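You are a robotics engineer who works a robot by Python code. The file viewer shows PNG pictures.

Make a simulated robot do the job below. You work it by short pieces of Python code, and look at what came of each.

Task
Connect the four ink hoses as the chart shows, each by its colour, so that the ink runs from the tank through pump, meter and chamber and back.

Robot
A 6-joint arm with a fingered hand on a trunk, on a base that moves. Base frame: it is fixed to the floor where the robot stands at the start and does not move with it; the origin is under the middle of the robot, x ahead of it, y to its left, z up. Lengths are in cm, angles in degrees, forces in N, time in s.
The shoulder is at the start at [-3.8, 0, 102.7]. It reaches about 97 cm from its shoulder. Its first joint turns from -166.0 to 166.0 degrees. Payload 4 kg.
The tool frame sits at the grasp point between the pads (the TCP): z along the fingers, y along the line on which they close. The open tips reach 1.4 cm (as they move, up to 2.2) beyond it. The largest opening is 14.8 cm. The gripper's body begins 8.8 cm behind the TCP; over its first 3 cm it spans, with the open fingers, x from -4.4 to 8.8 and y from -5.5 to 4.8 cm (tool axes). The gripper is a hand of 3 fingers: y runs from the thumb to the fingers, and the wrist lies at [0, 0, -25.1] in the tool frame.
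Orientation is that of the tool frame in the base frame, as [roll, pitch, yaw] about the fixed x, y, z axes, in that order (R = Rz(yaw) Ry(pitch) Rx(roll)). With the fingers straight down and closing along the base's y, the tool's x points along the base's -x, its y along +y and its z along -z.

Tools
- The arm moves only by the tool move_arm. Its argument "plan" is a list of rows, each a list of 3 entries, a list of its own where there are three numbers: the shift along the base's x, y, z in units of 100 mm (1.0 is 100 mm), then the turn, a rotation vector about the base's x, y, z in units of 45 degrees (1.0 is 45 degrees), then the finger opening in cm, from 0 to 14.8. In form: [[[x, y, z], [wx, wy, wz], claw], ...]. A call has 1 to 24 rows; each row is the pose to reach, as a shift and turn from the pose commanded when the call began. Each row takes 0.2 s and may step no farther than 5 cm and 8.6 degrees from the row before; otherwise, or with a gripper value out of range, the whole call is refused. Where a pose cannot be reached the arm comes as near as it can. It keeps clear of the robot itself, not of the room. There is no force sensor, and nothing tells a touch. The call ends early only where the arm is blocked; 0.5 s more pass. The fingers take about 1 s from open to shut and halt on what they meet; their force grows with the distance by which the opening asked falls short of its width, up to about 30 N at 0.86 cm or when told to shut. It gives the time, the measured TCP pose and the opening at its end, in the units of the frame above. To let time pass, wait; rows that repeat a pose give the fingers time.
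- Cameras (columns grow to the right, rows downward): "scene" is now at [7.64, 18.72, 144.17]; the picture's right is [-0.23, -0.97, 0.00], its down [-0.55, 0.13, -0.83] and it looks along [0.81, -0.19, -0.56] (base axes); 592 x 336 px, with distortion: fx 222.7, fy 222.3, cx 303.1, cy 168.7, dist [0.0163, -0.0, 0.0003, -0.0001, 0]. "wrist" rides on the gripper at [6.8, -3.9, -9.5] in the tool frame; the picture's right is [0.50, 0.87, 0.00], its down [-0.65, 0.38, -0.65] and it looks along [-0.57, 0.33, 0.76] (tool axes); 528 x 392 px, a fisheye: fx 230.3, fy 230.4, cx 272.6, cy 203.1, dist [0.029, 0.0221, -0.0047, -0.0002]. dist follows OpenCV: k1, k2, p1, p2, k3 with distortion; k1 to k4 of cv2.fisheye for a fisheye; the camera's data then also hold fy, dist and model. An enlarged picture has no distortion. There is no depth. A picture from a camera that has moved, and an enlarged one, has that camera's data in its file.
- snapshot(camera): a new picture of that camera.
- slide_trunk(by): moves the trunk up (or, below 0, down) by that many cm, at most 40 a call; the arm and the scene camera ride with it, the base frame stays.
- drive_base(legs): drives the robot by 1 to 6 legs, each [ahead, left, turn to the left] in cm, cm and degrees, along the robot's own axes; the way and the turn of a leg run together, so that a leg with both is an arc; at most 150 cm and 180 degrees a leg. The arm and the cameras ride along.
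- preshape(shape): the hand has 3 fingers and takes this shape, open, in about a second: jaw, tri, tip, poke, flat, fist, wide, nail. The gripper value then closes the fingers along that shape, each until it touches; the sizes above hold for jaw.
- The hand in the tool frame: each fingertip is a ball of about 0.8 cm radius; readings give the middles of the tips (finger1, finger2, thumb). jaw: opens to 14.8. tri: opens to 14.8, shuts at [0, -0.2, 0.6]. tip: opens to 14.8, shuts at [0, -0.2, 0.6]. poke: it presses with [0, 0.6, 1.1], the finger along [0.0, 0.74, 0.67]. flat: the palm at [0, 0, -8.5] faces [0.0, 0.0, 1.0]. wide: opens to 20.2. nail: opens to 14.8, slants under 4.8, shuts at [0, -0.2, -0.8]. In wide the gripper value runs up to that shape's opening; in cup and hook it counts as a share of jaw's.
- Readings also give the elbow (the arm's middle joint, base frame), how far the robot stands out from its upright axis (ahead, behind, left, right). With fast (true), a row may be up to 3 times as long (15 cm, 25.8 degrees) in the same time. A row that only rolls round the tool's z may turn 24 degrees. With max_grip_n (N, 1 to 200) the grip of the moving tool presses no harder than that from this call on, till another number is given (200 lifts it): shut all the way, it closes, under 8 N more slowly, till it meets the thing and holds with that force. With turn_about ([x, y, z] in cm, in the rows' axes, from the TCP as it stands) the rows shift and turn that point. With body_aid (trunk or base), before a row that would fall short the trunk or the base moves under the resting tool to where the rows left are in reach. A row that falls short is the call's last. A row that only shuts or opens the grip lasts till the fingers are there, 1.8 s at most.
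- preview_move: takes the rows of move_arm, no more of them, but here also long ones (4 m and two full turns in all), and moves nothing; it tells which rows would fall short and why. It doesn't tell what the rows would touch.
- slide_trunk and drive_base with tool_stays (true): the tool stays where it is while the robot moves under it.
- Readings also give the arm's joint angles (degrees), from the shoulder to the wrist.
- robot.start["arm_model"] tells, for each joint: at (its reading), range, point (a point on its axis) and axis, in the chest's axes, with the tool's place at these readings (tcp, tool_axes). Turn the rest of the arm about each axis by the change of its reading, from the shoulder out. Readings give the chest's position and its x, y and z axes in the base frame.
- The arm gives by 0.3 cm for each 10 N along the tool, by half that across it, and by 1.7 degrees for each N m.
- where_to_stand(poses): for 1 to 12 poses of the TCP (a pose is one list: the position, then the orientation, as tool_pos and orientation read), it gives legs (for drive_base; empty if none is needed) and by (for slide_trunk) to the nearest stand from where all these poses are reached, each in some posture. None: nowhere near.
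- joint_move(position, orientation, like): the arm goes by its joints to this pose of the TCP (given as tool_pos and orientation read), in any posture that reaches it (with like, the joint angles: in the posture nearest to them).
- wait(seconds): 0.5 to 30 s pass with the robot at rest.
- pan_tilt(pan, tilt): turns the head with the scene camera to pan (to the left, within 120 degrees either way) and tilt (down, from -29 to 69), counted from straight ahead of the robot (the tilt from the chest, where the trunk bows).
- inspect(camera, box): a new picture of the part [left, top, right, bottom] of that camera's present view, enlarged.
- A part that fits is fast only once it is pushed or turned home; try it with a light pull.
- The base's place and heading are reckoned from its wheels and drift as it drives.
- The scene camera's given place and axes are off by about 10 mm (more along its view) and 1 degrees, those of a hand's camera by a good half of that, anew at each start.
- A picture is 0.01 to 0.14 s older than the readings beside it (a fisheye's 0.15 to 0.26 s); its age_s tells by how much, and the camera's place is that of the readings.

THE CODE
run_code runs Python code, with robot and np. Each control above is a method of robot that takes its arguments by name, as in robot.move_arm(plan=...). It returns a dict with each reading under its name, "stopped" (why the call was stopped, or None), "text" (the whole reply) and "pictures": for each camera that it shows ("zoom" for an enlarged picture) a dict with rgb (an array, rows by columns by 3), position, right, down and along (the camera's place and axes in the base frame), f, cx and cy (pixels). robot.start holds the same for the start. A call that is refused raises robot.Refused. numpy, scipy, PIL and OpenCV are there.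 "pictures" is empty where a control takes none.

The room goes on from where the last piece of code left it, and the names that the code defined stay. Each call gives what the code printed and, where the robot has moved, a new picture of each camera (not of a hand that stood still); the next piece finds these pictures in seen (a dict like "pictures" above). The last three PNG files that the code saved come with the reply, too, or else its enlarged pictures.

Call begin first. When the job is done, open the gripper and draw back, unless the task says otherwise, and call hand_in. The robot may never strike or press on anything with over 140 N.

Request:
begin()

```text
The code runs in /workdir/runs/start0.
time_s: 0.0
tool_pos: [34.17, -4.49, 131.7]
orientation: [-180.0, 0.0, 180.0]
width: 14.78
shape: jaw
fingertips: [[7.09, 4.11, 0.65], [-7.21, 4.07, 0.66], [-0.17, -8.19, 0.68]]
joint angles: [9.4, -4.0, 0.0, 59.9, 1.9, 113.4, -98.5]
elbow: [4.25, 0.02, 139.7]
trunk travel left (down, up): [-17.7, 14.0]
robot x, y, heading: [0.07, -0.25, 0.5]
stands out: [42.5, 31.3, 35.3, 26.0]
chest position: [-6.68, -0.06, 103.2]
chest axes: [[0.9824, 0.0, -0.1867], [0.0, 1.0, 0.0], [0.1867, 0.0, 0.9824]]
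head pan, tilt: [-13.0, 34.2]
at 0 s; pictures: scene, wrist
```

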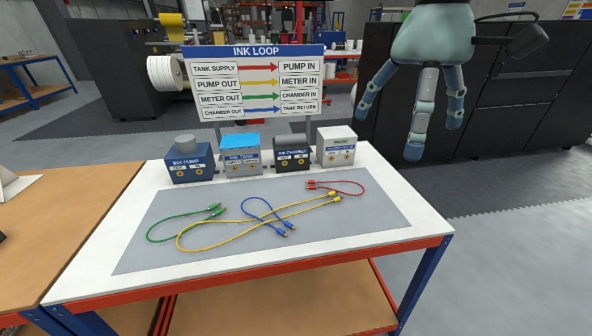

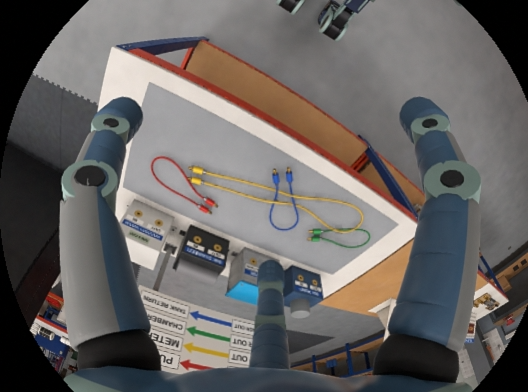

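```python
import json
print({k:v for k,v in robot.start.items() if k not in('pictures','text')})
for k,p in robot.start['pictures'].items():
    print(k,{a:b for a,b in p.items() if a!='rgb'})
r1=robot.inspect(camera='scene',box=[170,35,340,130])
r2=robot.inspect(camera='scene',box=[155,115,365,195])
r3=robot.inspect(camera='scene',box=[135,165,375,265])
for r in (r1,r2,r3):
    p=r['pictures']['zoom'];print(p['rgb'].shape,{a:b for a,b in p.items() if a!='rgb'})
```

```text
{'stopped': None, 'time_s': 0.0, 'tool_pos': [34.17, -4.49, 131.7], 'orientation': [-180.0, 0.0, 180.0], 'width': 14.78, 'shape': 'jaw', 'fingertips': [[7.09, 4.11, 0.65], [-7.21, 4.07, 0.66], [-0.17, -8.19, 0.68]], 'joint angles': [9.4, -4.0, 0.0, 59.9, 1.9, 113.4, -98.5], 'elbow': [4.25, 0.02, 139.7], 'trunk travel left (down, up)': [-17.7, 14.0], 'robot x, y, heading': [0.07, -0.25, 0.5], 'stands out': [42.5, 31.3, 35.3, 26.0], 'chest position': [-6.68, -0.06, 103.2], 'chest axes': [[0.9824, 0.0, -0.1867], [0.0, 1.0, 0.0], [0.1867, 0.0, 0.9824]], 'head pan, tilt': [-13.0, 34.2], 'arm_model': {'at': [9.41, -3.98, 0.0, 59.88, 1.91, 113.43, -98.48], 'range': [[-164.0, 164.0], [-84.0, 118.0], [0.0, 0.0], [2.0, 147.0], [-164.0, 164.0], [-115.0, 115.0], [-172.0, 172.0]], 'point': [[3.0, 0.0, -16.75], [3.0, 0.0, 0.0], [2.23, 0.13, 11.2], [4.18, -0.2, 37.61], [11.11, -1.34, 46.96], [30.31, -4.52, 60.14], [31.62, -4.52, 53.26]], 'axis': [[0.0, 0.0, -1.0], [0.1634, 0.9866, 0.0], [0.0, 0.0, 0.0], [0.1634, 0.9866, 0.0], [0.817, -0.1353, 0.5606], [0.1449, 0.9891, 0.0275], [0.1873, -0.0001, -0.9823]], 'slides': [False, False, False, False, False, False, False], 'tcp': [35.01, -4.53, 35.51], 'tool_axes': [[-0.9823, 0.0, -0.1873], [0.0001, 1.0, -0.0001], [0.1873, -0.0001, -0.9823]]}}
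scene {'position': array([  7.64,  18.72, 144.17]), 'right': array([-0.2257, -0.9742,  0.    ]), 'down': array([-0.5477,  0.1269, -0.827 ]), 'along': array([ 0.8057, -0.1867, -0.5622]), 'f': 222.7, 'cx': 303.1, 'cy': 168.7, 'fy': 222.3, 'dist': array([ 0.0163, -0.    ,  0.0003, -0.0001,  0.    ]), 'model': 'radial', 'age_s': 0.051}
wrist {'position': array([ 27.49,  -8.31, 140.88]), 'right': array([-4.990e-01,  8.666e-01,  2.000e-04]), 'down': array([0.6558, 0.3775, 0.6539]), 'along': array([ 0.5665,  0.3264, -0.7566]), 'f': 230.3, 'cx': 272.6, 'cy': 203.1, 'fy': 230.4, 'dist': array([ 0.029 ,  0.0221, -0.0047, -0.0002]), 'model': 'fisheye', 'age_s': 0.23}
(335, 592, 3) {'position': array([  7.64,  18.72, 144.17]), 'right': array([-0.2257, -0.9742,  0.    ]), 'down': array([-0.5477,  0.1269, -0.827 ]), 'along': array([ 0.8057, -0.1867, -0.5622]), 'f': 779.5, 'cx': 462.8, 'cy': 467.9, 'age_s': 0.051}
(335, 592, 3) {'position': array([  7.64,  18.72, 144.17]), 'right': array([-0.2257, -0.9742,  0.    ]), 'down': array([-0.5477,  0.1269, -0.827 ]), 'along': array([ 0.8057, -0.1867, -0.5622]), 'f': 631.3, 'cx': 416.6, 'cy': 206.1, 'age_s': 0.051}
(335, 592, 3) {'position': array([  7.64,  18.72, 144.17]), 'right': array([-0.2257, -0.9742,  0.    ]), 'down': array([-0.5477,  0.1269, -0.827 ]), 'along': array([ 0.8057, -0.1867, -0.5622]), 'f': 553.2, 'cx': 413.7, 'cy': 52.5, 'age_s': 0.051}
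at 0 s; pictures: 002_zoom.png, 003_zoom.png, 004_zoom.png
```

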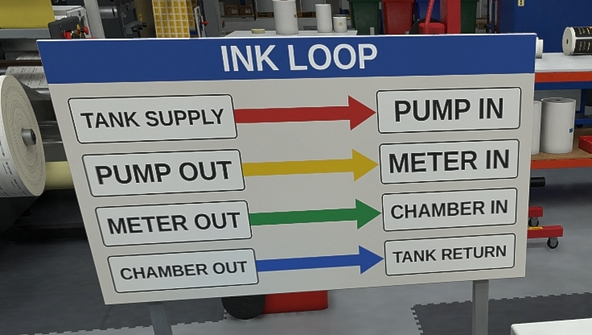

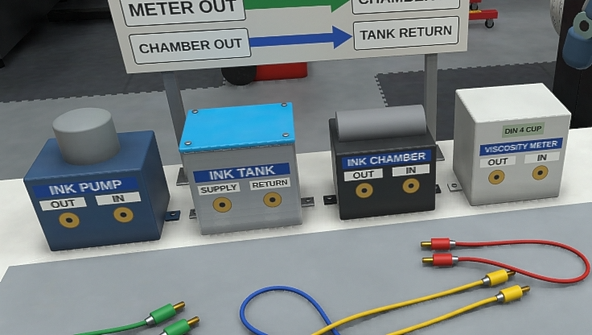

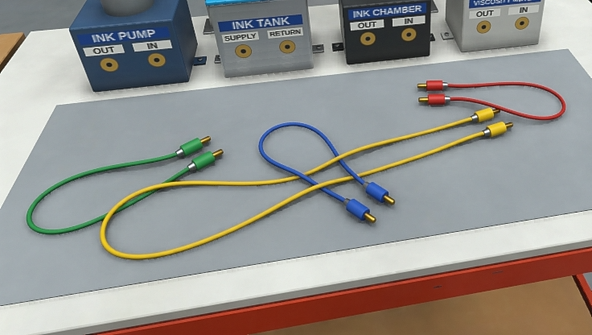

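```python
import cv2
from PIL import Image
from scipy.spatial.transform import Rotation as Rot
Z={}
def zoom(cam,box,name=None):
    p=robot.inspect(camera=cam,box=list(box))['pictures']['zoom']
    if name: Z[name]=p
    return p
def save(name,arr): Image.fromarray(arr).save(name)
a=zoom('scene',[160,125,270,188],'s_l')
b=zoom('scene',[260,120,370,183],'s_r')
c=zoom('scene',[290,172,380,222],'s_red')
d=zoom('scene',[195,192,305,252],'s_gb')
save('a.png',np.vstack([np.hstack([a['rgb'],b['rgb']]),np.hstack([c['rgb'],d['rgb']])]))
a=zoom('wrist',[110,190,230,280],'w_r')
b=zoom('wrist',[215,230,335,320],'w_l')
c=zoom('wrist',[140,145,240,225],'w_red')
d=zoom('wrist',[240,155,360,250],'w_gb')
print([x['rgb'].shape for x in (a,b,c,d)])
save('b.png',np.vstack([np.hstack([a['rgb'],b['rgb']]),np.hstack([c['rgb'],d['rgb']])]))
```

```text
[(528, 528, 3), (528, 528, 3), (528, 528, 3), (528, 528, 3)]
at 0 s; pictures: a.png, b.png
```

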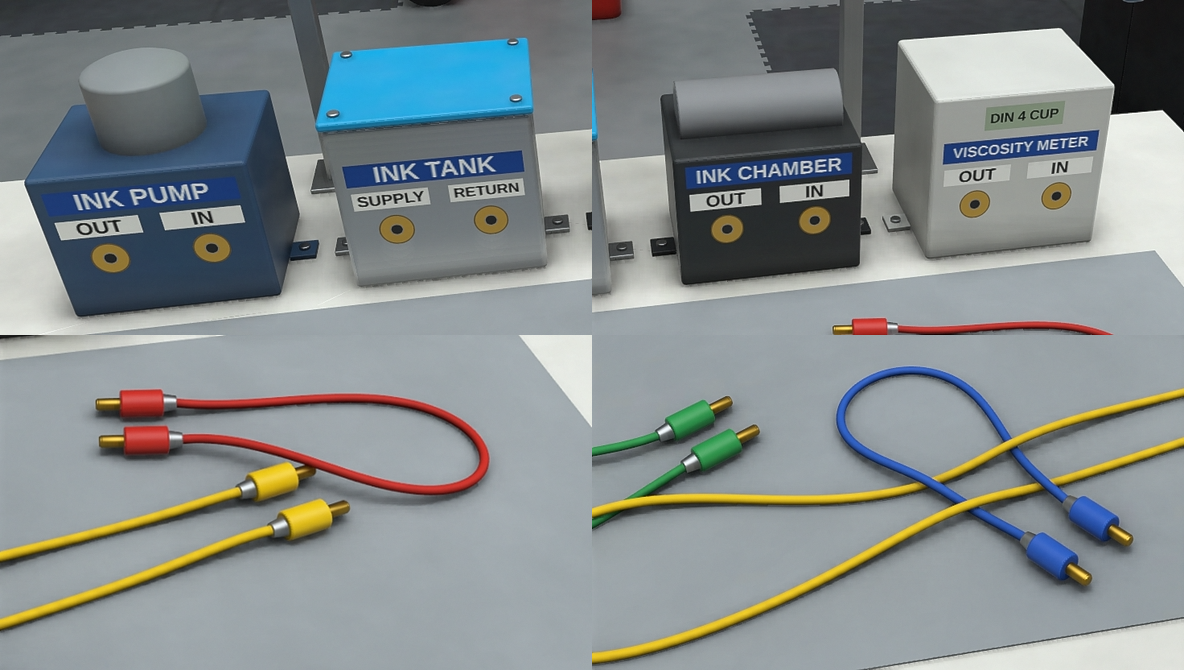

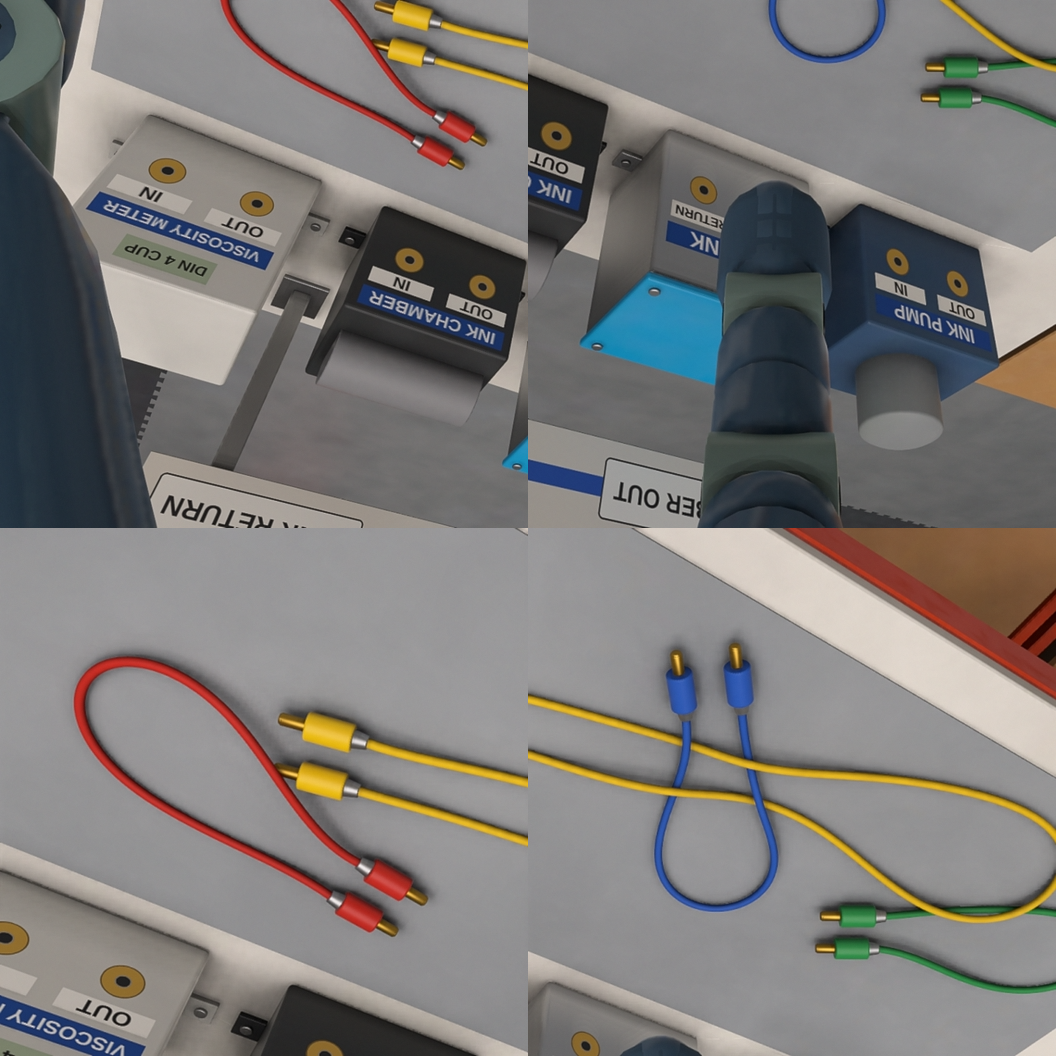

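```python
def ray(p,u,v):
    f=p['f'];fy=p.get('fy',f)
    m=p.get('model')
    if m is None:
        x,y=(u-p['cx'])/f,(v-p['cy'])/fy
    else:
        K=np.array([[f,0,p['cx']],[0,fy,p['cy']],[0,0,1.]])
        pt=np.array([[[u,v]]],float)
        if m=='fisheye': x,y=cv2.fisheye.undistortPoints(pt,K,np.array(p['dist'],float))[0,0]
        else: x,y=cv2.undistortPoints(pt,K,np.array(p['dist'],float))[0,0]
    d=x*np.array(p['right'])+y*np.array(p['down'])+np.array(p['along'])
    return np.array(p['position'],float),d/np.linalg.norm(d)
def proj(p,X):
    X=np.atleast_2d(np.array(X,float))-p['position']
    c=np.stack([X@p['right'],X@p['down'],X@p['along']],1)
    f=p['f'];fy=p.get('fy',f);m=p.get('model')
    x=c[:,0]/c[:,2];y=c[:,1]/c[:,2]
    if m=='fisheye':
        r=np.hypot(c[:,0],c[:,1]);th=np.arctan2(r,c[:,2]);k=p['dist']
        td=th*(1+k[0]*th**2+k[1]*th**4+k[2]*th**6+k[3]*th**8)
        x=td*c[:,0]/r;y=td*c[:,1]/r
    elif m is not None:
        k=p['dist'];r2=x*x+y*y;s=1+k[0]*r2+k[1]*r2*r2+k[4]*r2**3
        x,y=x*s+2*k[2]*x*y+k[3]*(r2+2*x*x),y*s+k[2]*(r2+2*y*y)+2*k[3]*x*y
    return np.stack([f*x+p['cx'],fy*y+p['cy']],1)
def tri(rays):
    A=np.zeros((3,3));b=np.zeros(3)
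    for o,d in rays:
        M=np.eye(3)-np.outer(d,d);A+=M;b+=M@o
    X=np.linalg.solve(A,b)
    return X,[float(np.linalg.norm(np.cross(X-o,d))) for o,d in rays]
def onz(p,u,v,z):
    o,d=ray(p,u,v);return o+d*(z-o[2])/d[2]
np.set_printoptions(precision=2,suppress=True,linewidth=160)
pairs={'pumpOUT':(('s_l',110,258),('w_l',956-528,283)),'pumpIN':(('s_l',211,248),('w_l',897-528,261)),
'tankRET':(('s_l',490,220),('w_l',703-528,190)),'chOUT':(('s_r',727-592,229),('w_r',482,287)),'chIN':(('s_r',815-592,220),('w_r',409,260)),
'mOUT':(('s_r',974-592,204),('w_r',256,204)),'mIN':(('s_r',1056-592,196),('w_r',167,171)),
'red1':(('s_red',142,403-335),('w_red',359,913-528)),'red2':(('s_red',146,440-335),('w_red',391,880-528)),
'y1':(('s_red',274,482-335),('w_red',322,781-528)),'y2':(('s_red',307,519-335),('w_red',329,732-528)),
'g1':(('s_gb',690-592,418-335),('w_gb',852-528,949-528)),'g2':(('s_gb',716-592,449-335),('w_gb',858-528,916-528)),
'b1':(('s_gb',1052-592,555-335),('w_gb',738-528,686-528)),'b2':(('s_gb',1093-592,517-335),('w_gb',681-528,692-528)),
'mcorner':(('s_r',927-592,256),('w_r',321,180)),
}
for k,v in pairs.items():
    X,e=tri([ray(Z[n],u,w) for n,u,w in v]);print(k,X,np.round(e,2))
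```

```text
pumpOUT [95.74 52.56 89.57] [0.95 0.95]
pumpIN [95.6  44.88 89.39] [0.9 0.9]
tankRET [95.9  22.49 88.43] [0.77 0.77]
chOUT [96.2   7.42 87.7 ] [0.66 0.66]
chIN [96.52 -0.69 87.2 ] [0.58 0.58]
mOUT [ 97.98 -16.54  85.64] [0.43 0.43]
mIN [ 98.52 -25.17  84.94] [0.34 0.34]
red1 [84.76 -2.87 82.96] [0.38 0.38]
red2 [80.06 -1.92 83.48] [0.29 0.29]
y1 [74.5  -8.93 83.03] [0.17 0.17]
y2 [70.4  -9.68 83.23] [0.08 0.08]
g1 [75.49 37.89 85.68] [0.59 0.59]
g2 [71.98 35.89 85.57] [0.53 0.53]
b1 [57.95 14.91 85.03] [0.23 0.23]
b2 [60.57 11.86 84.77] [0.18 0.18]
mcorner [ 97.09 -11.91  80.81] [0.28 0.28]
at 0 s; pictures: none, as the robot has not moved
```

```python
import time
def brief(r):
    print({k:r[k] for k in ('stopped','time_s','tool_pos','orientation','width','fingertips','joint angles') if k in r})
robot.pan_tilt(pan=-40,tilt=10)
ims=[]
for w in (8,5,4,3,2,1):
    r=robot.move_arm(plan=[[[0,0,0],[0,0,0],w]]*2)
    print(w,r['width'],r['fingertips'])
    if w in(5,3):
        ims.append(r['pictures'])
print(r['text'])
print(r.keys())
```

```text
8 7.88 [[4.09, 2.44, 0.62], [-4.06, 2.4, 0.57], [-0.06, -4.79, 0.59]]
5 5.04 [[2.78, 1.59, 0.6], [-2.8, 1.63, 0.58], [0.04, -3.23, 0.49]]
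4 4.01 [[2.27, 1.46, 0.49], [-2.33, 1.39, 0.48], [0.0, -2.71, 0.64]]
3 2.85 [[1.87, 1.12, 0.66], [-1.91, 1.09, 0.6], [-0.02, -2.17, 0.61]]
2 1.99 [[1.53, 0.8, 0.59], [-1.51, 0.8, 0.58], [-0.03, -1.78, 0.62]]
1 1.1 [[1.07, 0.55, 0.58], [-1.06, 0.62, 0.47], [0.03, -1.26, 0.55]]
time_s: 9.8
tool_pos: [34.17, -4.49, 131.7]
orientation: [-180.0, 0.0, 180.0]
width: 1.1
shape: jaw
fingertips: [[1.07, 0.55, 0.58], [-1.06, 0.62, 0.47], [0.03, -1.26, 0.55]]
joint angles: [9.4, -4.0, 0.0, 59.9, 1.9, 113.4, -98.5]
elbow: [4.25, 0.02, 139.7]
joints allow a turn about the tool's z of: [270.0, -70.0]
trunk travel left (down, up): [-17.7, 14.0]
robot x, y, heading: [0.07, -0.25, 0.5]
stands out: [39.6, 31.3, 37.2, 26.0]
chest position: [-6.67, -0.06, 103.2]
chest axes: [[0.9824, 0.0, -0.1867], [0.0, 1.0, 0.0], [0.1867, 0.0, 0.9824]]
head pan, tilt: [-39.9, 10.0]
dict_keys(['stopped', 'text', 'time_s', 'tool_pos', 'orientation', 'width', 'shape', 'fingertips', 'joint angles', 'elbow', "joints allow a turn about the tool's z of", 'trunk travel left (down, up)', 'robot x, y, heading', 'stands out', 'chest position', 'chest axes', 'head pan, tilt', 'pictures'])
at 10 s; pictures: scene, wrist
```

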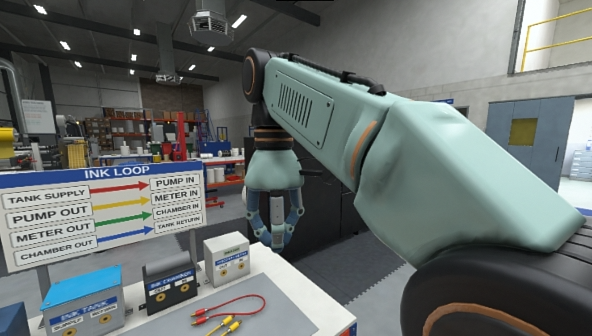

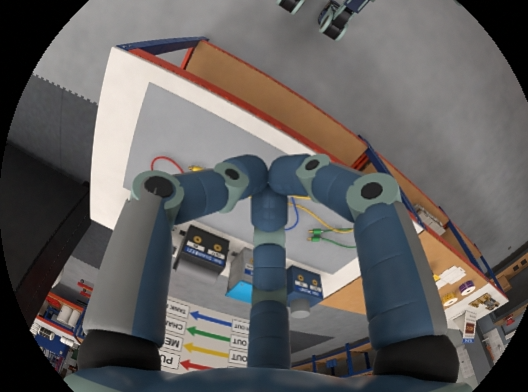

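```python
rows=[];rows2=[]
for sh in ('jaw','tip','nail'):
    r=robot.preshape(shape=sh);print(sh,r['width'],r['fingertips'])
    row=[];row2=[]
    for w in (5,3.3,2):
        r=robot.move_arm(plan=[[[0,0,0],[0,0,0],w]]*2)
        print(sh,w,r['width'],r['fingertips'])
        row.append(zoom('scene',[225,170,325,260])['rgb'][:,130:-130])
        row2.append(cv2.resize(zoom('wrist',[180,110,360,290])['rgb'],(332,332)))
    rows.append(np.hstack(row));rows2.append(np.hstack(row2))
save('a.png',np.vstack(rows));save('b.png',np.vstack(rows2))
```

```text
jaw 13.54 [[6.87, 3.97, 0.71], [-6.96, 3.99, 0.7], [0.03, -7.93, 0.65]]
jaw 5 4.99 [[2.67, 1.53, 0.62], [-2.68, 1.64, 0.56], [-0.06, -3.34, 0.58]]
jaw 3.3 3.34 [[2.08, 1.11, 0.61], [-1.9, 1.19, 0.61], [0.02, -2.41, 0.46]]
jaw 2 1.78 [[1.46, 0.81, 0.54], [-1.37, 0.76, 0.51], [-0.02, -1.63, 0.55]]
tip 13.86 [[7.01, 4.08, 0.65], [-7.0, 4.09, 0.56], [-0.01, -8.14, 0.68]]
tip 5 4.89 [[2.8, 1.6, 0.64], [-2.85, 1.57, 0.6], [-0.04, -3.3, 0.58]]
tip 3.3 3.23 [[1.95, 1.23, 0.62], [-2.13, 1.17, 0.58], [-0.06, -2.41, 0.67]]
tip 2 1.92 [[1.43, 0.82, 0.59], [-1.48, 0.94, 0.56], [0.03, -1.78, 0.61]]
nail 13.88 [[7.06, 4.02, 0.72], [-7.07, 4.02, 0.63], [0.05, -8.17, 0.54]]
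nail 5 5.02 [[2.82, 1.62, -0.7], [-2.8, 1.64, -0.68], [0.0, -3.35, -0.72]]
nail 3.3 3.15 [[1.81, 1.1, -0.91], [-1.84, 1.06, -0.95], [-0.05, -2.25, -0.9]]
nail 2 1.96 [[1.53, 0.89, -0.87], [-1.46, 0.88, -0.87], [-0.03, -1.8, -0.74]]
at 28 s; pictures: scene, wrist, a.png, b.png
```

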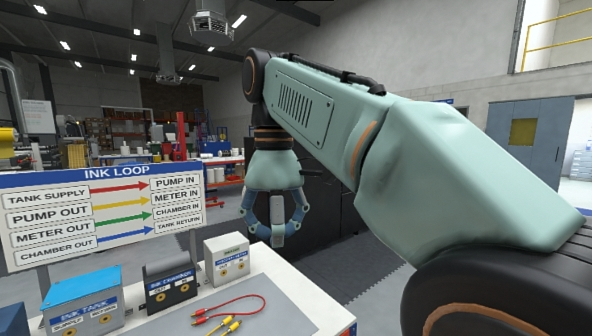

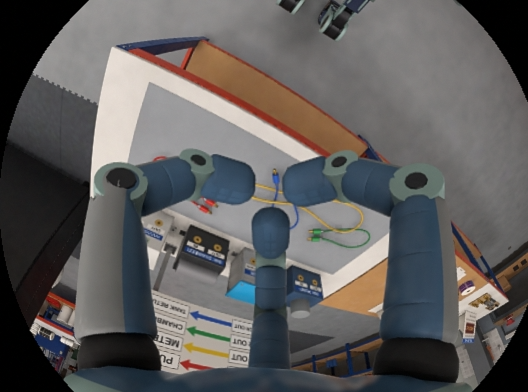

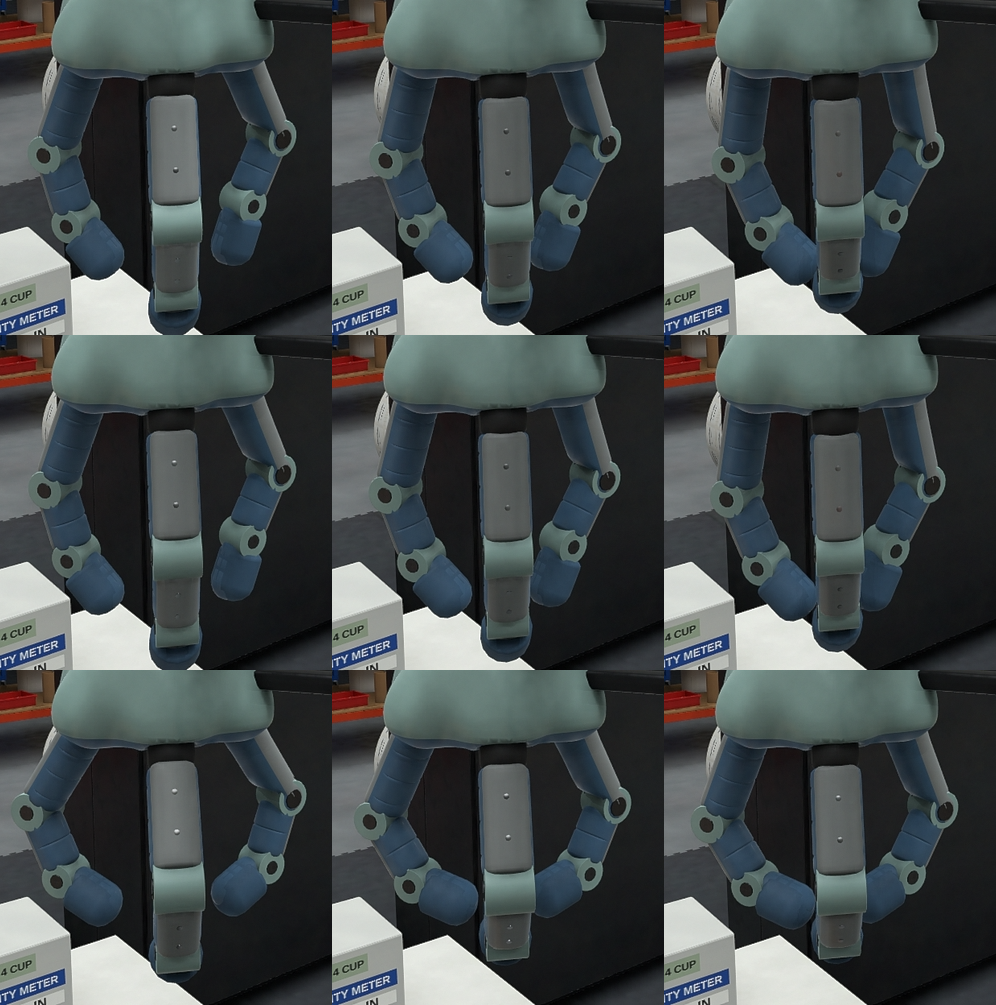

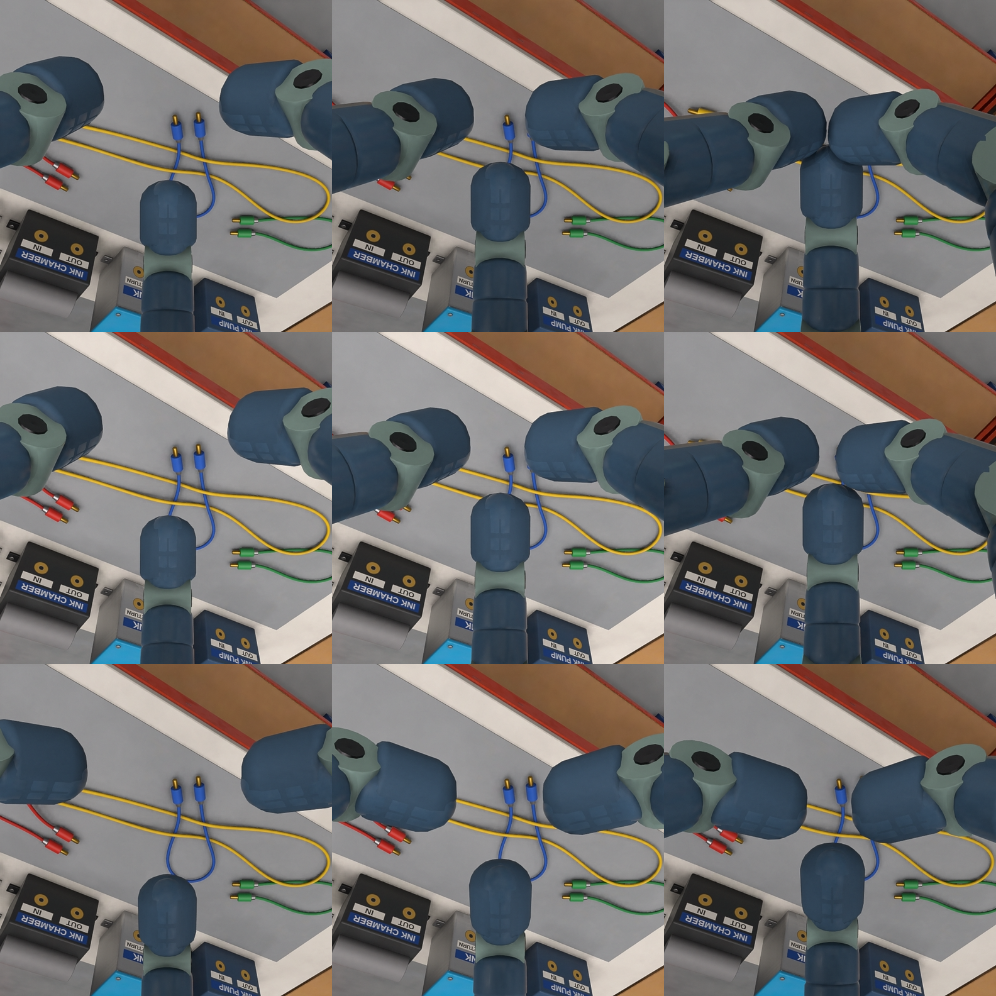

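```python
r=robot.preshape(shape='jaw')
r=robot.pan_tilt(pan=0,tilt=62)
p=robot.snapshot(camera='scene')['pictures']['scene']
print({a:b for a,b in p.items() if a!='rgb'})
save('a.png',cv2.resize(p['rgb'],None,fx=2,fy=2,interpolation=cv2.INTER_CUBIC))
s0=robot.start['pictures']['scene']
for uv in [(41,305),(455,233),(367,141),(146,161),(112,275),(411,227),(366,167)]:
    print(uv,onz(s0,*uv,82.5))
```

```text
{'position': array([  4.95,  21.01, 139.91]), 'right': array([ 0., -1.,  0.]), 'down': array([-0.88, -0.  , -0.47]), 'along': array([ 0.47,  0.  , -0.88]), 'f': 222.7, 'cx': 303.1, 'cy': 168.7, 'fy': 222.3, 'dist': array([ 0.02, -0.  ,  0.  , -0.  ,  0.  ]), 'model': 'radial', 'age_s': 0.024}
(41, 305) [50.75 77.42 82.5 ]
(455, 233) [ 45.93 -43.71  82.5 ]
(367, 141) [116.3  -45.95  82.5 ]
(146, 161) [121.18  75.41  82.5 ]
(112, 275) [55.52 63.84 82.5 ]
(411, 227) [ 51.56 -30.69  82.5 ]
(366, 167) [ 90.43 -32.59  82.5 ]
at 31 s; pictures: scene, wrist, a.png
```

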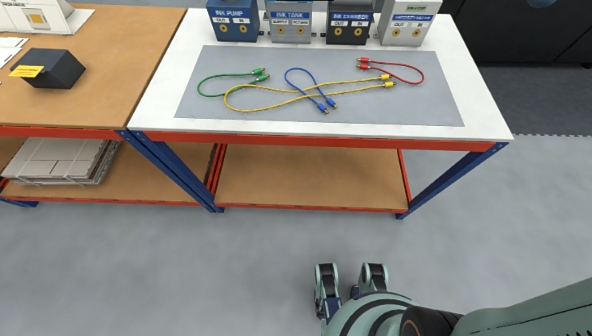

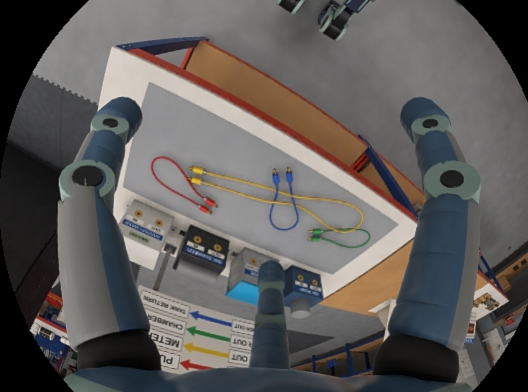

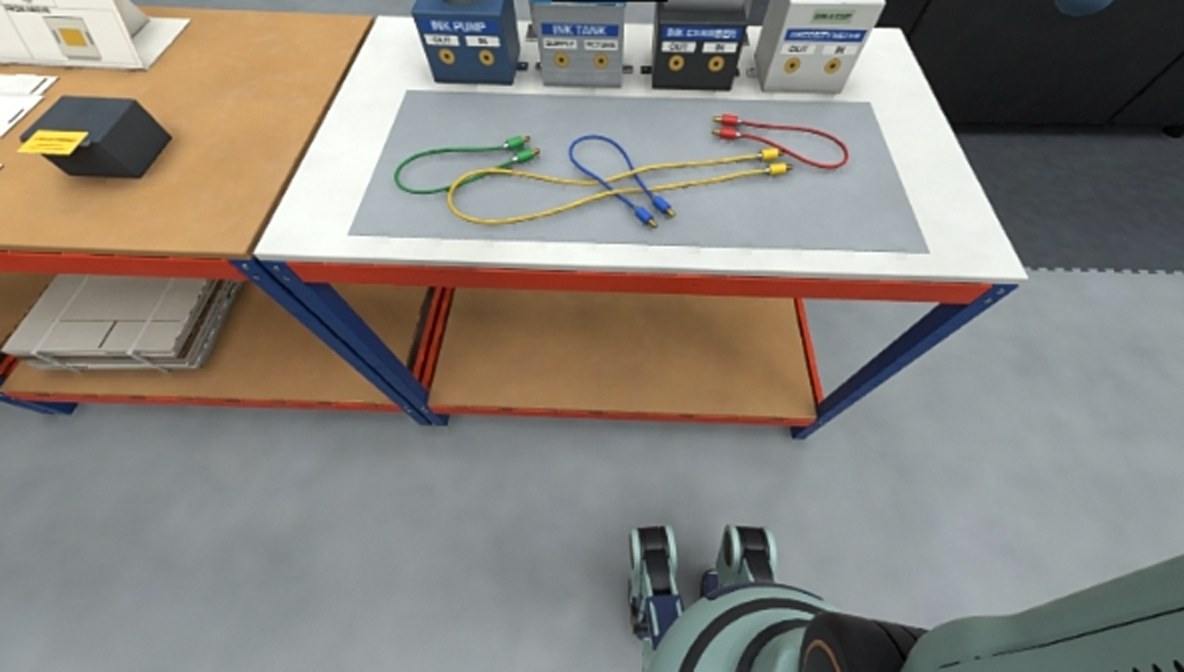

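```python
def Rof(o): return Rot.from_euler('xyz',o,degrees=True).as_matrix()
def oof(R): return Rot.from_matrix(R).as_euler('xyz',degrees=True).tolist()
def Rtilt(yaw,th,top='thumb'):
    # plug points along yaw; tool z is tilted th from straight down toward the pin; 'top' finger is in front/on top
    f=np.array([np.cos(np.radians(yaw)),np.sin(np.radians(yaw)),0]);up=np.array([0,0,1.])
    t=np.radians(th);z=np.sin(t)*f-np.cos(t)*up;u=np.cos(t)*f+np.sin(t)*up
    y=-u;x=np.cross(y,z);R=np.stack([x,y,z],1)
    a={'thumb':0,'f1':-120,'f2':120}[top]
    return R@Rot.from_euler('z',a,degrees=True).as_matrix()
for top in('thumb','f1'):
    R=Rtilt(0,52,top);print(top,oof(R),'cam',R@np.array([6.8,-3.9,-9.5]),'f1',R@[0.866,0.5,0])
    for ys in ([-24,0,52],[-24,0],[22,52],[0,30]):
        r=robot.where_to_stand(poses=[[94,y,88]+oof(R) for y in ys]+[[68,ys[0]*0.5+5,84]+oof(R)])
        print(ys,r['text'])
r=robot.pan_tilt(pan=-75,tilt=69)
```

```text
thumb [-127.99999999999997, 0.0, -90.0] cam [-5.09 -6.8   8.92] f1 [-0.31 -0.87 -0.39]
[-24, 0, 52] legs: [[30.0, 15.0, 0.0]]
by: 0.0
[-24, 0] legs: [[22.5, -15.0, 0.0]]
by: 0.0
[22, 52] legs: [[22.5, 37.5, 0.0]]
by: 0.0
[0, 30] legs: [[22.5, 15.0, 0.0]]
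by: 0.0
f1 [147.38194317785243, -43.03439953973369, 43.160691758605246] cam [-5.06  6.78  8.95] f1 [ 0.62 -0.    0.79]
[-24, 0, 52] legs: [[30.0, 15.0, 0.0]]
by: 0.0
[-24, 0] legs: [[22.5, -7.5, 0.0]]
by: 0.0
[22, 52] legs: [[22.5, 37.5, 0.0]]
by: 0.0
[0, 30] legs: [[22.5, 15.0, 0.0]]
by: 0.0
at 33 s; pictures: scene, wrist
```

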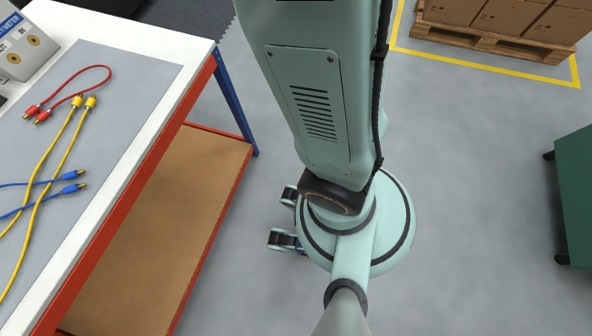

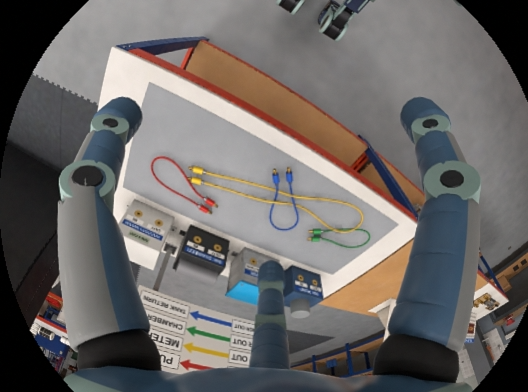

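```python
from scipy.optimize import least_squares
AM=robot.start['arm_model']
JI=[0,1,3,4,5,6]
def fk_chest(q):
    R=np.eye(3);t=np.zeros(3)
    pts=[]
    for i in JI:
        ax=np.array(AM['axis'][i]);pt=np.array(AM['point'][i])
        pts.append(R@pt+t)
        Ri=Rot.from_rotvec(ax/np.linalg.norm(ax)*np.radians(q[i]-AM['at'][i])).as_matrix()
        t=t+R@(pt-Ri@pt);R=R@Ri
    return R@np.array(AM['tcp'])+t,R@np.array(AM['tool_axes']).T,pts
S={}
def upd(r):
    if 'tool_pos' in r:
        S.update({k:v for k,v in r.items() if k not in('pictures',)})
    return r
def chest():
    return np.array(S['chest position']),np.array(S['chest axes']).T
def fk(q,ch=None):
    c,C=ch or chest();p,R,_=fk_chest(q);return c+C@p,C@R
LO=np.array([AM['range'][i][0] for i in JI]);HI=np.array([AM['range'][i][1] for i in JI])
def ik(p,R,q0,ch=None):
    def full(x):
        q=np.zeros(7);q[JI]=x;return q
    def f(x):
        pp,RR=fk(full(x),ch);return np.r_[pp-p,20*Rot.from_matrix(RR@R.T).as_rotvec()]
    s=least_squares(f,np.clip(np.array(q0,float)[JI],LO+1e-3,HI-1e-3),bounds=(LO,HI),max_nfev=60)
    return full(s.x),np.linalg.norm(s.fun)
upd(r);print(fk(S['joint angles']))
r=upd(robot.pan_tilt(pan=0,tilt=45))
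r=upd(robot.drive_base(legs=[[18,8,0]]))
print(r['text'])
```

```text
(array([ 34.35,  -4.59, 131.55]), array([[-1., -0.,  0.],
       [-0.,  1., -0.],
       [-0., -0., -1.]]))
time_s: 36.6
tool_pos: [51.94, 3.55, 131.63]
orientation: [-180.0, 0.0, 179.9]
width: 14.72
shape: jaw
fingertips: [[7.07, 4.04, 0.55], [-7.11, 4.1, 0.59], [-0.02, -8.19, 0.54]]
joint angles: [9.4, -4.0, 0.0, 59.9, 1.9, 113.4, -98.5]
elbow: [22.01, 7.98, 139.33]
trunk travel left (down, up): [-17.7, 14.0]
robot x, y, heading: [17.78, 8.13, -0.2]
stands out: [42.7, 31.2, 33.5, 26.0]
chest position: [11.0, 8.09, 103.25]
chest axes: [[0.9823, -0.0015, -0.1871], [0.0015, 1.0, -0.0002], [0.1871, -0.0001, 0.9823]]
head pan, tilt: [0.1, 45.1]
at 37 s; pictures: scene, wrist
```

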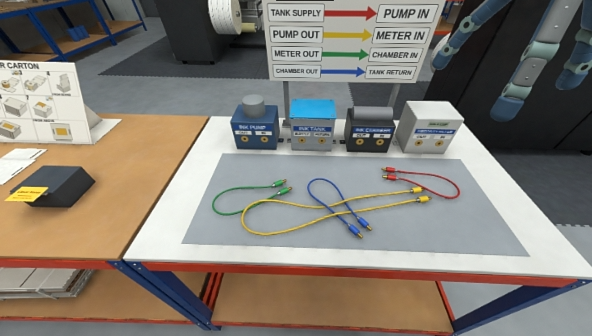

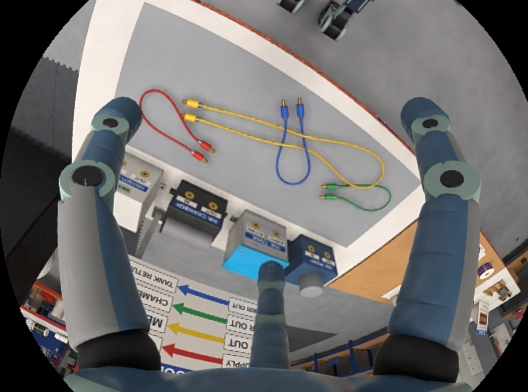

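```python
def cur(): return np.array(S['tool_pos'],float),Rof(S['orientation'])
def interp(p0,R0,p1,R1,step=3.0,astep=7.0):
    rv=Rot.from_matrix(R1@R0.T).as_rotvec()
    n=int(max(1,np.ceil(np.linalg.norm(p1-p0)/step),np.ceil(np.degrees(np.linalg.norm(rv))/astep)))
    return [(p0+(p1-p0)*k/n,Rot.from_rotvec(rv*k/n).as_matrix()@R0) for k in range(1,n+1)]
def path_of(wps,step=3.0,astep=7.0,start=None):
    p0,R0=start or cur();out=[]
    for p,R in wps:
        p=np.array(p,float);R=R0 if R is None else R
        out+=interp(p0,R0,p,R,step,astep);p0,R0=p,R
    return out
def check(wps,q=None,ch=None,start=None,verbose=True):
    q=np.array(S['joint angles'] if q is None else q);qs=[];es=[];dq=0
    for p,R in path_of(wps,start=start):
        q2,e=ik(p,R,q,ch);dq=max(dq,np.abs(q2-q).max());q=q2;qs.append(q);es.append(e)
    qs=np.array(qs)
    if verbose: print('check: maxerr %.2f  min|j5| %.0f  max dq %.0f'%(max(es),np.abs(qs[:,5]).min(),dq),'end',q.round(0))
    return max(es),np.abs(qs[:,5]).min(),dq,q
W={'w':14.8}
LAST={}
def rows_from(p0,R0,pts,w):
    return [[((p-p0)/10).tolist(),(np.degrees(Rot.from_matrix(R@R0.T).as_rotvec())/45).tolist(),float(w)] for p,R in pts]
def go(wps,w=None,step=3.0,astep=7.0,**kw):
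    if w is not None: W['w']=w
    pts=path_of(wps,step,astep);p0,R0=cur()
    while pts:
        n=min(24,len(pts))
        while n>1 and Rot.from_matrix(pts[n-1][1]@R0.T).magnitude()>2.9: n-=1
        chunk,pts=pts[:n],pts[n:]
        r=upd(robot.move_arm(plan=rows_from(p0,R0,chunk,W['w']),**kw));LAST.update(r['pictures'])
        p0,R0=chunk[-1]
        e=np.linalg.norm(cur()[0]-p0)
        if r['stopped'] or e>1.0:
            print('STOP',r['stopped'],'err',e,r['text'][:400]);raise RuntimeError('move fell short')
    return r
def Rz(a): return Rot.from_euler('z',a,degrees=True).as_matrix()
p0,R0=cur()
wps=[([55,5,124],Rz(-75)@R0),([58,8,116],Rtilt(0,0,'f1')),([68,10,106],Rtilt(0,20,'f1'))]
print(np.abs(Rz(-150)@R0-Rtilt(0,0,'f1')).max())
e=check(wps)
if e[0]<0.1 and e[2]<20:
    r=go(wps);brief(r)
```

```text
0.0015122602461695167
check: maxerr 0.00  min|j5| 49  max dq 8 end [-3.  2.  0. 98. -2. 49. 64.]
{'stopped': None, 'time_s': 42.9, 'tool_pos': [68.04, 10.17, 105.76], 'orientation': [169.8, -17.0, 31.6], 'width': 14.72, 'fingertips': [[7.07, 4.04, 0.55], [-7.11, 4.1, 0.59], [-0.02, -8.19, 0.54]], 'joint angles': [-2.9, 2.2, 0.0, 98.2, -1.9, 49.2, 63.7]}
at 43 s; pictures: scene, wrist
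```

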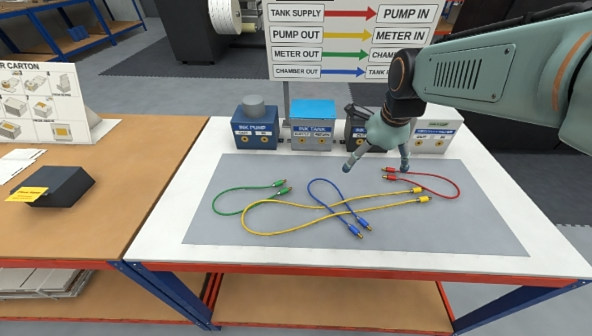

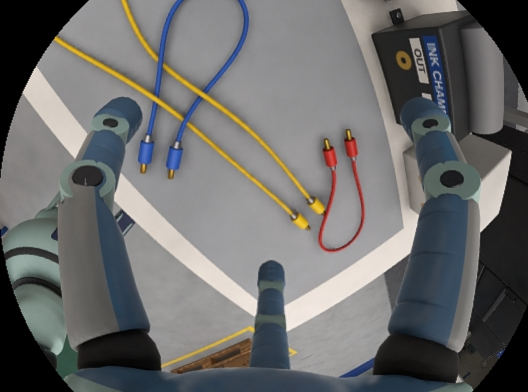

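```python
CAL={'wrist':np.zeros(6),'scene':np.zeros(6)}
def tag(p,cam):
    p=dict(p);p['cam']=cam
    p['Rm']=cur()[1] if cam=='wrist' else np.stack([p['right'],p['down'],p['along']],1)
    p['tool']=cur()
    return p
def corr(p,cal=None):
    c=CAL[p['cam']] if cal is None else cal;Rm=p['Rm'];D=Rm@Rot.from_rotvec(np.radians(c[3:])).as_matrix()@Rm.T
    q=dict(p);q['position']=np.array(p['position'])+Rm@c[:3]
    for k in('right','down','along'): q[k]=D@np.array(p[k])
    q['raw']=p
    return q
def snap(cam): return corr(tag(robot.snapshot(camera=cam)['pictures'][cam],cam))
def zoomc(cam,box): return corr(tag(robot.inspect(camera=cam,box=[float(b) for b in box])['pictures']['zoom'],cam))
def zoom_at(full,X,half_cm,minhalf=None):
    cam=full['cam'];u,v=proj(full,X)[0];d=np.linalg.norm(np.array(X)-full['position'])
    H,Wd=full['rgb'].shape[:2]
    h=max(half_cm/d*full['f'],minhalf or (44 if cam=='wrist' else 28))
    if not(8<u<Wd-8 and 8<v<H-8) or (np.array(X)-full['position'])@full['along']<0: return None
    hx=h if cam=='wrist' else h*Wd/H
    return zoomc(cam,[max(0,u-hx),max(0,v-h),min(Wd,u+hx),min(H,v+h)])
def find_ring(z,X,tol=3.5):
    im=z['rgb'];hsv=cv2.cvtColor(cv2.GaussianBlur(im,(0,0),1),cv2.COLOR_RGB2HSV)
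    m=((hsv[...,0]>10)&(hsv[...,0]<32)&(hsv[...,1]>95)&(hsv[...,2]>55)).astype(np.uint8)
    cs,hi=cv2.findContours(m,cv2.RETR_CCOMP,cv2.CHAIN_APPROX_NONE)
    uv=proj(z,X)[0];s=z['f']/np.linalg.norm(np.array(X)-z['position']);best=None
    for i,c in enumerate(cs):
        if hi[0][i][3]>=0 or len(c)<30: continue
        el=cv2.fitEllipse(c);(cx,cy),(a,b),an=el
        if not 2.2<max(a,b)/s<3.8: continue
        P=(c[:,0,:]-[cx,cy])@np.array([[np.cos(np.radians(an)),-np.sin(np.radians(an))],[np.sin(np.radians(an)),np.cos(np.radians(an))]])
        res=np.abs(np.hypot(P[:,0]/a*2,P[:,1]/b*2)-1).max()
        dd=np.hypot(cx-uv[0],cy-uv[1])/s
        if res<0.09 and dd<tol and (best is None or dd<best['dd']):
            best=dict(dd=dd,uv=np.array([cx,cy]),el=el,c=c[:,0,:],res=res)
            ch=[cs[j] for j in range(len(cs)) if hi[0][j][3]==i and len(cs[j])>12]
            if ch:
                h=max(ch,key=len);best['hole']=cv2.fitEllipse(h);best['hc']=h[:,0,:]
    return best
PORT={'pumpOUT':[96.5,51.5,88],'pumpIN':[96.2,44,88],'tankSUP':[96,30,88],'tankRET':[95.7,22.5,88],'chOUT':[95.5,7.4,88],'chIN':[95.3,-0.5,88],'mOUT':[95,-15.5,88],'mIN':[95,-23.5,88]}
PORT={k:np.array(v,float) for k,v in PORT.items()}
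OBS=[]
def collect(cams=('wrist',),names=None,tol=3.5,keep=True):
    got={}
    for cam in cams:
        full=snap(cam)
        for k in names or PORT:
            z=zoom_at(full,PORT[k],4)
            if z is None: continue
            b=find_ring(z,PORT[k],tol)
            if b:
                raw={a:v for a,v in z['raw'].items() if a!='rgb'}
                if keep: OBS.append(dict(k=k,p=raw,uv=b['uv'],b=b,t=S['time_s']))
                got[cam,k]=(z,b)
    return got
t=time.time();g=collect(('wrist','scene'));print(time.time()-t)
for k,(z,b) in g.items(): print(k,b['dd'],b['res'],b['el'],b.get('hole'))
save('a.png',g['wrist','chOUT'][0]['rgb'])
upd(robot.wait(seconds=0.5));print(S['time_s'])
```

```text
18.1666042804718
('scene', 'pumpOUT') 1.1067656922098332 0.03092527349974894 ((281.113525390625, 174.87657165527344), (31.4404296875, 43.09765625), 110.40630340576172) ((280.9193115234375, 175.05125427246094), (12.880595207214355, 17.446435928344727), 115.89876556396484)
('scene', 'pumpIN') 0.7388744196498562 0.031867488856359594 ((287.6057434082031, 174.50274658203125), (32.35251235961914, 42.26774597167969), 106.94203186035156) ((287.3201599121094, 174.690673828125), (12.990053176879883, 17.07161521911621), 106.89950561523438)
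('scene', 'tankSUP') 0.8847396576590097 0.033595932465574574 ((302.3825378417969, 178.4635009765625), (33.17912292480469, 41.37923049926758), 93.95020294189453) ((302.0901184082031, 178.6664581298828), (13.66733455657959, 16.672475814819336), 93.60250854492188)
('scene', 'tankRET') 1.1479368924412028 0.03275884341054669 ((308.9882507324219, 178.64730834960938), (33.2104377746582, 42.04117965698242), 85.39636993408203) ((308.7671813964844, 178.96311950683594), (13.829710960388184, 16.997684478759766), 84.07457733154297)
('scene', 'chOUT') 1.2842886463004455 0.053996623904928875 ((307.6559143066406, 182.2753448486328), (33.69913101196289, 45.179988861083984), 69.77985382080078) ((308.1045227050781, 182.62686157226562), (13.158072471618652, 17.559310913085938), 76.44437408447266)
('scene', 'mOUT') 1.7369951545132893 0.033940077206225605 ((311.0986022949219, 186.32215881347656), (29.905017852783203, 47.3402099609375), 67.05135345458984) ((311.0499572753906, 186.4991455078125), (12.283330917358398, 19.025327682495117), 68.57123565673828)
('scene', 'mIN') 2.018268886933729 0.033254612866775335 ((311.95269775390625, 189.23487854003906), (28.991174697875977, 48.909610748291016), 66.2928237915039) ((312.0229797363281, 189.4561767578125), (12.284773826599121, 19.7392635345459), 66.83440399169922)
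Traceback (most recent call last):
  File "code10", line 59, in <module>
    save('a.png',g['wrist','chOUT'][0]['rgb'])
                 ~^^^^^^^^^^^^^^^^^
KeyError: ('wrist', 'chOUT')
at 43 s; pictures: 083_zoom.png, 084_zoom.png, 085_zoom.png
```

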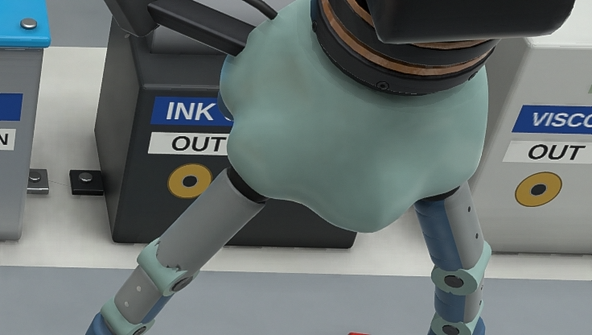

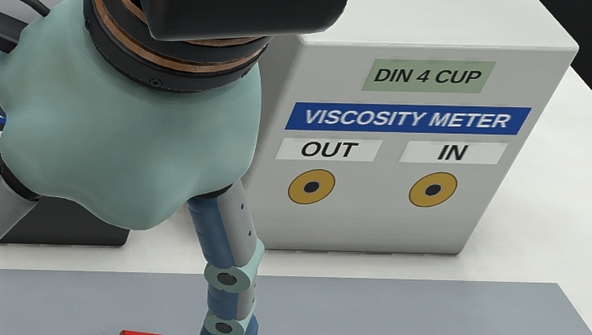

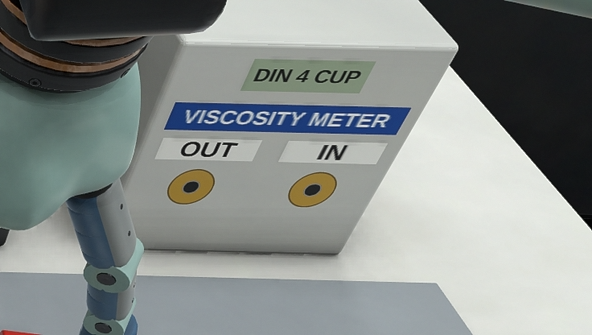

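```python
full=snap('wrist');z=zoom_at(full,PORT['chOUT'],4)
print({a:b for a,b in z['raw'].items() if a!='rgb'});print(proj(z,PORT['chOUT']),proj(full,PORT['chOUT']))
hsv=cv2.cvtColor(z['rgb'],cv2.COLOR_RGB2HSV)
m=((hsv[...,0]>10)&(hsv[...,0]<32)&(hsv[...,1]>95)&(hsv[...,2]>55))
print(np.median(hsv[m],0))
save('a.png',np.hstack([z['rgb'],np.dstack([m*255]*3).astype(np.uint8)]))
```

```text
{'position': array([ 68.52,  16.91, 115.86]), 'right': array([ 0.82, -0.5 ,  0.29]), 'down': array([-0.58, -0.66,  0.49]), 'along': array([-0.05, -0.57, -0.82]), 'f': 620.2, 'cx': -222.5, 'cy': 856.0, 'age_s': 0.254, 'cam': 'wrist', 'Rm': array([[ 0.81,  0.47,  0.34],
       [ 0.5 , -0.87, -0.  ],
       [ 0.29,  0.17, -0.94]]), 'tool': (array([ 68.04,  10.17, 105.76]), array([[ 0.81,  0.47,  0.34],
       [ 0.5 , -0.87, -0.  ],
       [ 0.29,  0.17, -0.94]]))}
[[207.   327.05]] [[396.95  49.89]]
[ 19. 172. 140.]
at 43 s; pictures: a.png
```

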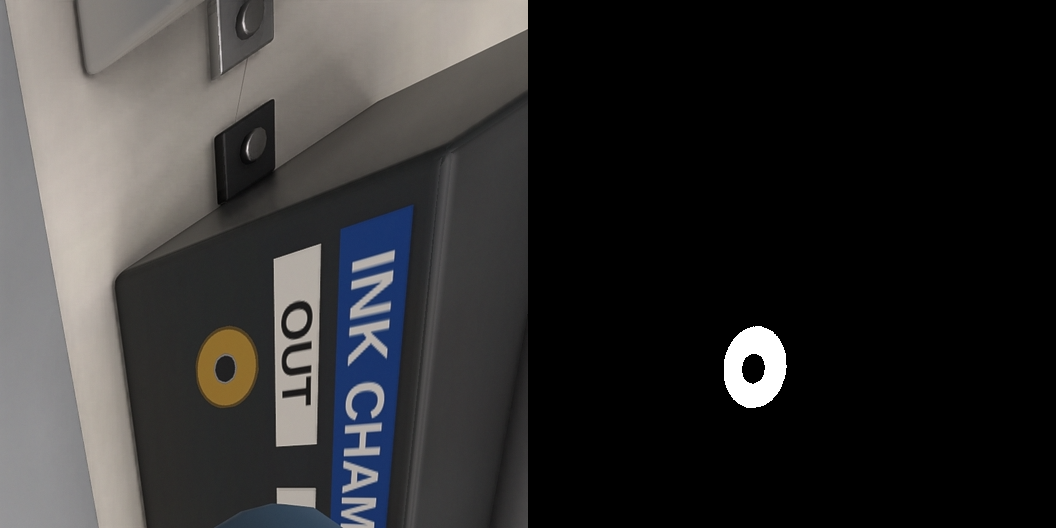

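```python
FACE={'yaw':0.0}
def rays_px(z,uv):
    uv=np.asarray(uv,float);d=((uv[:,0]-z['cx'])/z['f'])[:,None]*z['right']+((uv[:,1]-z['cy'])/z['f'])[:,None]*z['down']+z['along']
    return d/np.linalg.norm(d,axis=1,keepdims=True)
def circ(P):
    A=np.c_[2*P,np.ones(len(P))];s=np.linalg.lstsq(A,(P**2).sum(1),rcond=None)[0];c=s[:2];r=np.sqrt(s[2]+c@c)
    return c,r,np.linalg.norm(P-c,axis=1)-r
def toface(z,uv,X):
    a=np.radians(FACE['yaw']);n=np.array([np.cos(a),np.sin(a),0]);e1=np.array([-np.sin(a),np.cos(a),0]);e2=np.array([0,0,1.])
    d=rays_px(z,uv);P=z['position']+d*(((X-z['position'])@n)/(d@n))[:,None]-X
    return np.c_[P@e1,P@e2],e1,e2
def find_ring(z,X,tol=3.5):
    X=np.array(X,float);hsv=cv2.cvtColor(cv2.GaussianBlur(z['rgb'],(0,0),1),cv2.COLOR_RGB2HSV)
    m=((hsv[...,0]>10)&(hsv[...,0]<32)&(hsv[...,1]>95)&(hsv[...,2]>55)).astype(np.uint8)
    cs,hi=cv2.findContours(m,cv2.RETR_CCOMP,cv2.CHAIN_APPROX_NONE);best=None
    for i,c in enumerate(cs):
        if hi[0][i][3]>=0 or len(c)<30: continue
        P,e1,e2=toface(z,c[:,0,:],X);cc,r,res=circ(P);dd=np.linalg.norm(cc)
        if 1.1<r<1.8 and np.abs(res).max()<0.16 and dd<tol and (best is None or dd<best['dd']):
            C=X+cc[0]*e1+cc[1]*e2
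            best=dict(dd=dd,uv=proj(z,C)[0],C=C,r=r,res=np.abs(res).max(),c=c[:,0,:])
            ch=[cs[j] for j in range(len(cs)) if hi[0][j][3]==i and len(cs[j])>12]
            if ch:
                h=max(ch,key=len)[:,0,:];c2,r2,_=circ(toface(z,h,X)[0]);best['hole']=(c2-cc,r2)
    return best
OBS.clear()
def Rlook(yaw,th,roll): return Rtilt(yaw,th,'f1')@Rz(roll)
def show(g):
    print({k[0][0]+':'+k[1]:(round(b['dd'],2),round(b['r'],2)) for k,(z,b) in g.items()})
views=[([72,20,104],Rlook(20,35,-40)),([74,35,102],Rlook(30,40,-70)),([76,22,100],Rlook(25,40,-110)),([72,0,104],Rlook(-5,25,-110)),([76,-12,102],Rlook(-25,35,-60))]
check(views)
for v in views:
    go([v]);robot.wait(seconds=0.5);upd(robot.wait(seconds=0.5));show(collect(('wrist',)))
```

```text
check: maxerr 0.00  min|j5| 18  max dq 13 end [17. 14.  0. 94. -4. 28. 12.]
{'w:pumpIN': (np.float64(1.84), np.float64(1.47)), 'w:tankSUP': (np.float64(1.43), np.float64(1.52)), 'w:tankRET': (np.float64(2.12), np.float64(1.54)), 'w:chOUT': (np.float64(3.34), np.float64(1.63)), 'w:mIN': (np.float64(1.42), np.float64(1.63))}
{'w:pumpOUT': (np.float64(2.02), np.float64(1.49)), 'w:pumpIN': (np.float64(1.91), np.float64(1.5)), 'w:tankSUP': (np.float64(2.83), np.float64(1.54)), 'w:mIN': (np.float64(0.8), np.float64(1.52))}
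{'w:pumpOUT': (np.float64(3.44), np.float64(1.46)), 'w:pumpIN': (np.float64(2.71), np.float64(1.48)), 'w:tankSUP': (np.float64(1.94), np.float64(1.54)), 'w:tankRET': (np.float64(2.3), np.float64(1.55))}
{'w:chOUT': (np.float64(1.13), np.float64(1.58)), 'w:chIN': (np.float64(1.46), np.float64(1.59)), 'w:mOUT': (np.float64(2.81), np.float64(1.59))}
{'w:mOUT': (np.float64(2.1), np.float64(1.67))}
at 58 s; pictures: scene, wrist, 131_zoom.png, 136_zoom.png, 137_zoom.png
```

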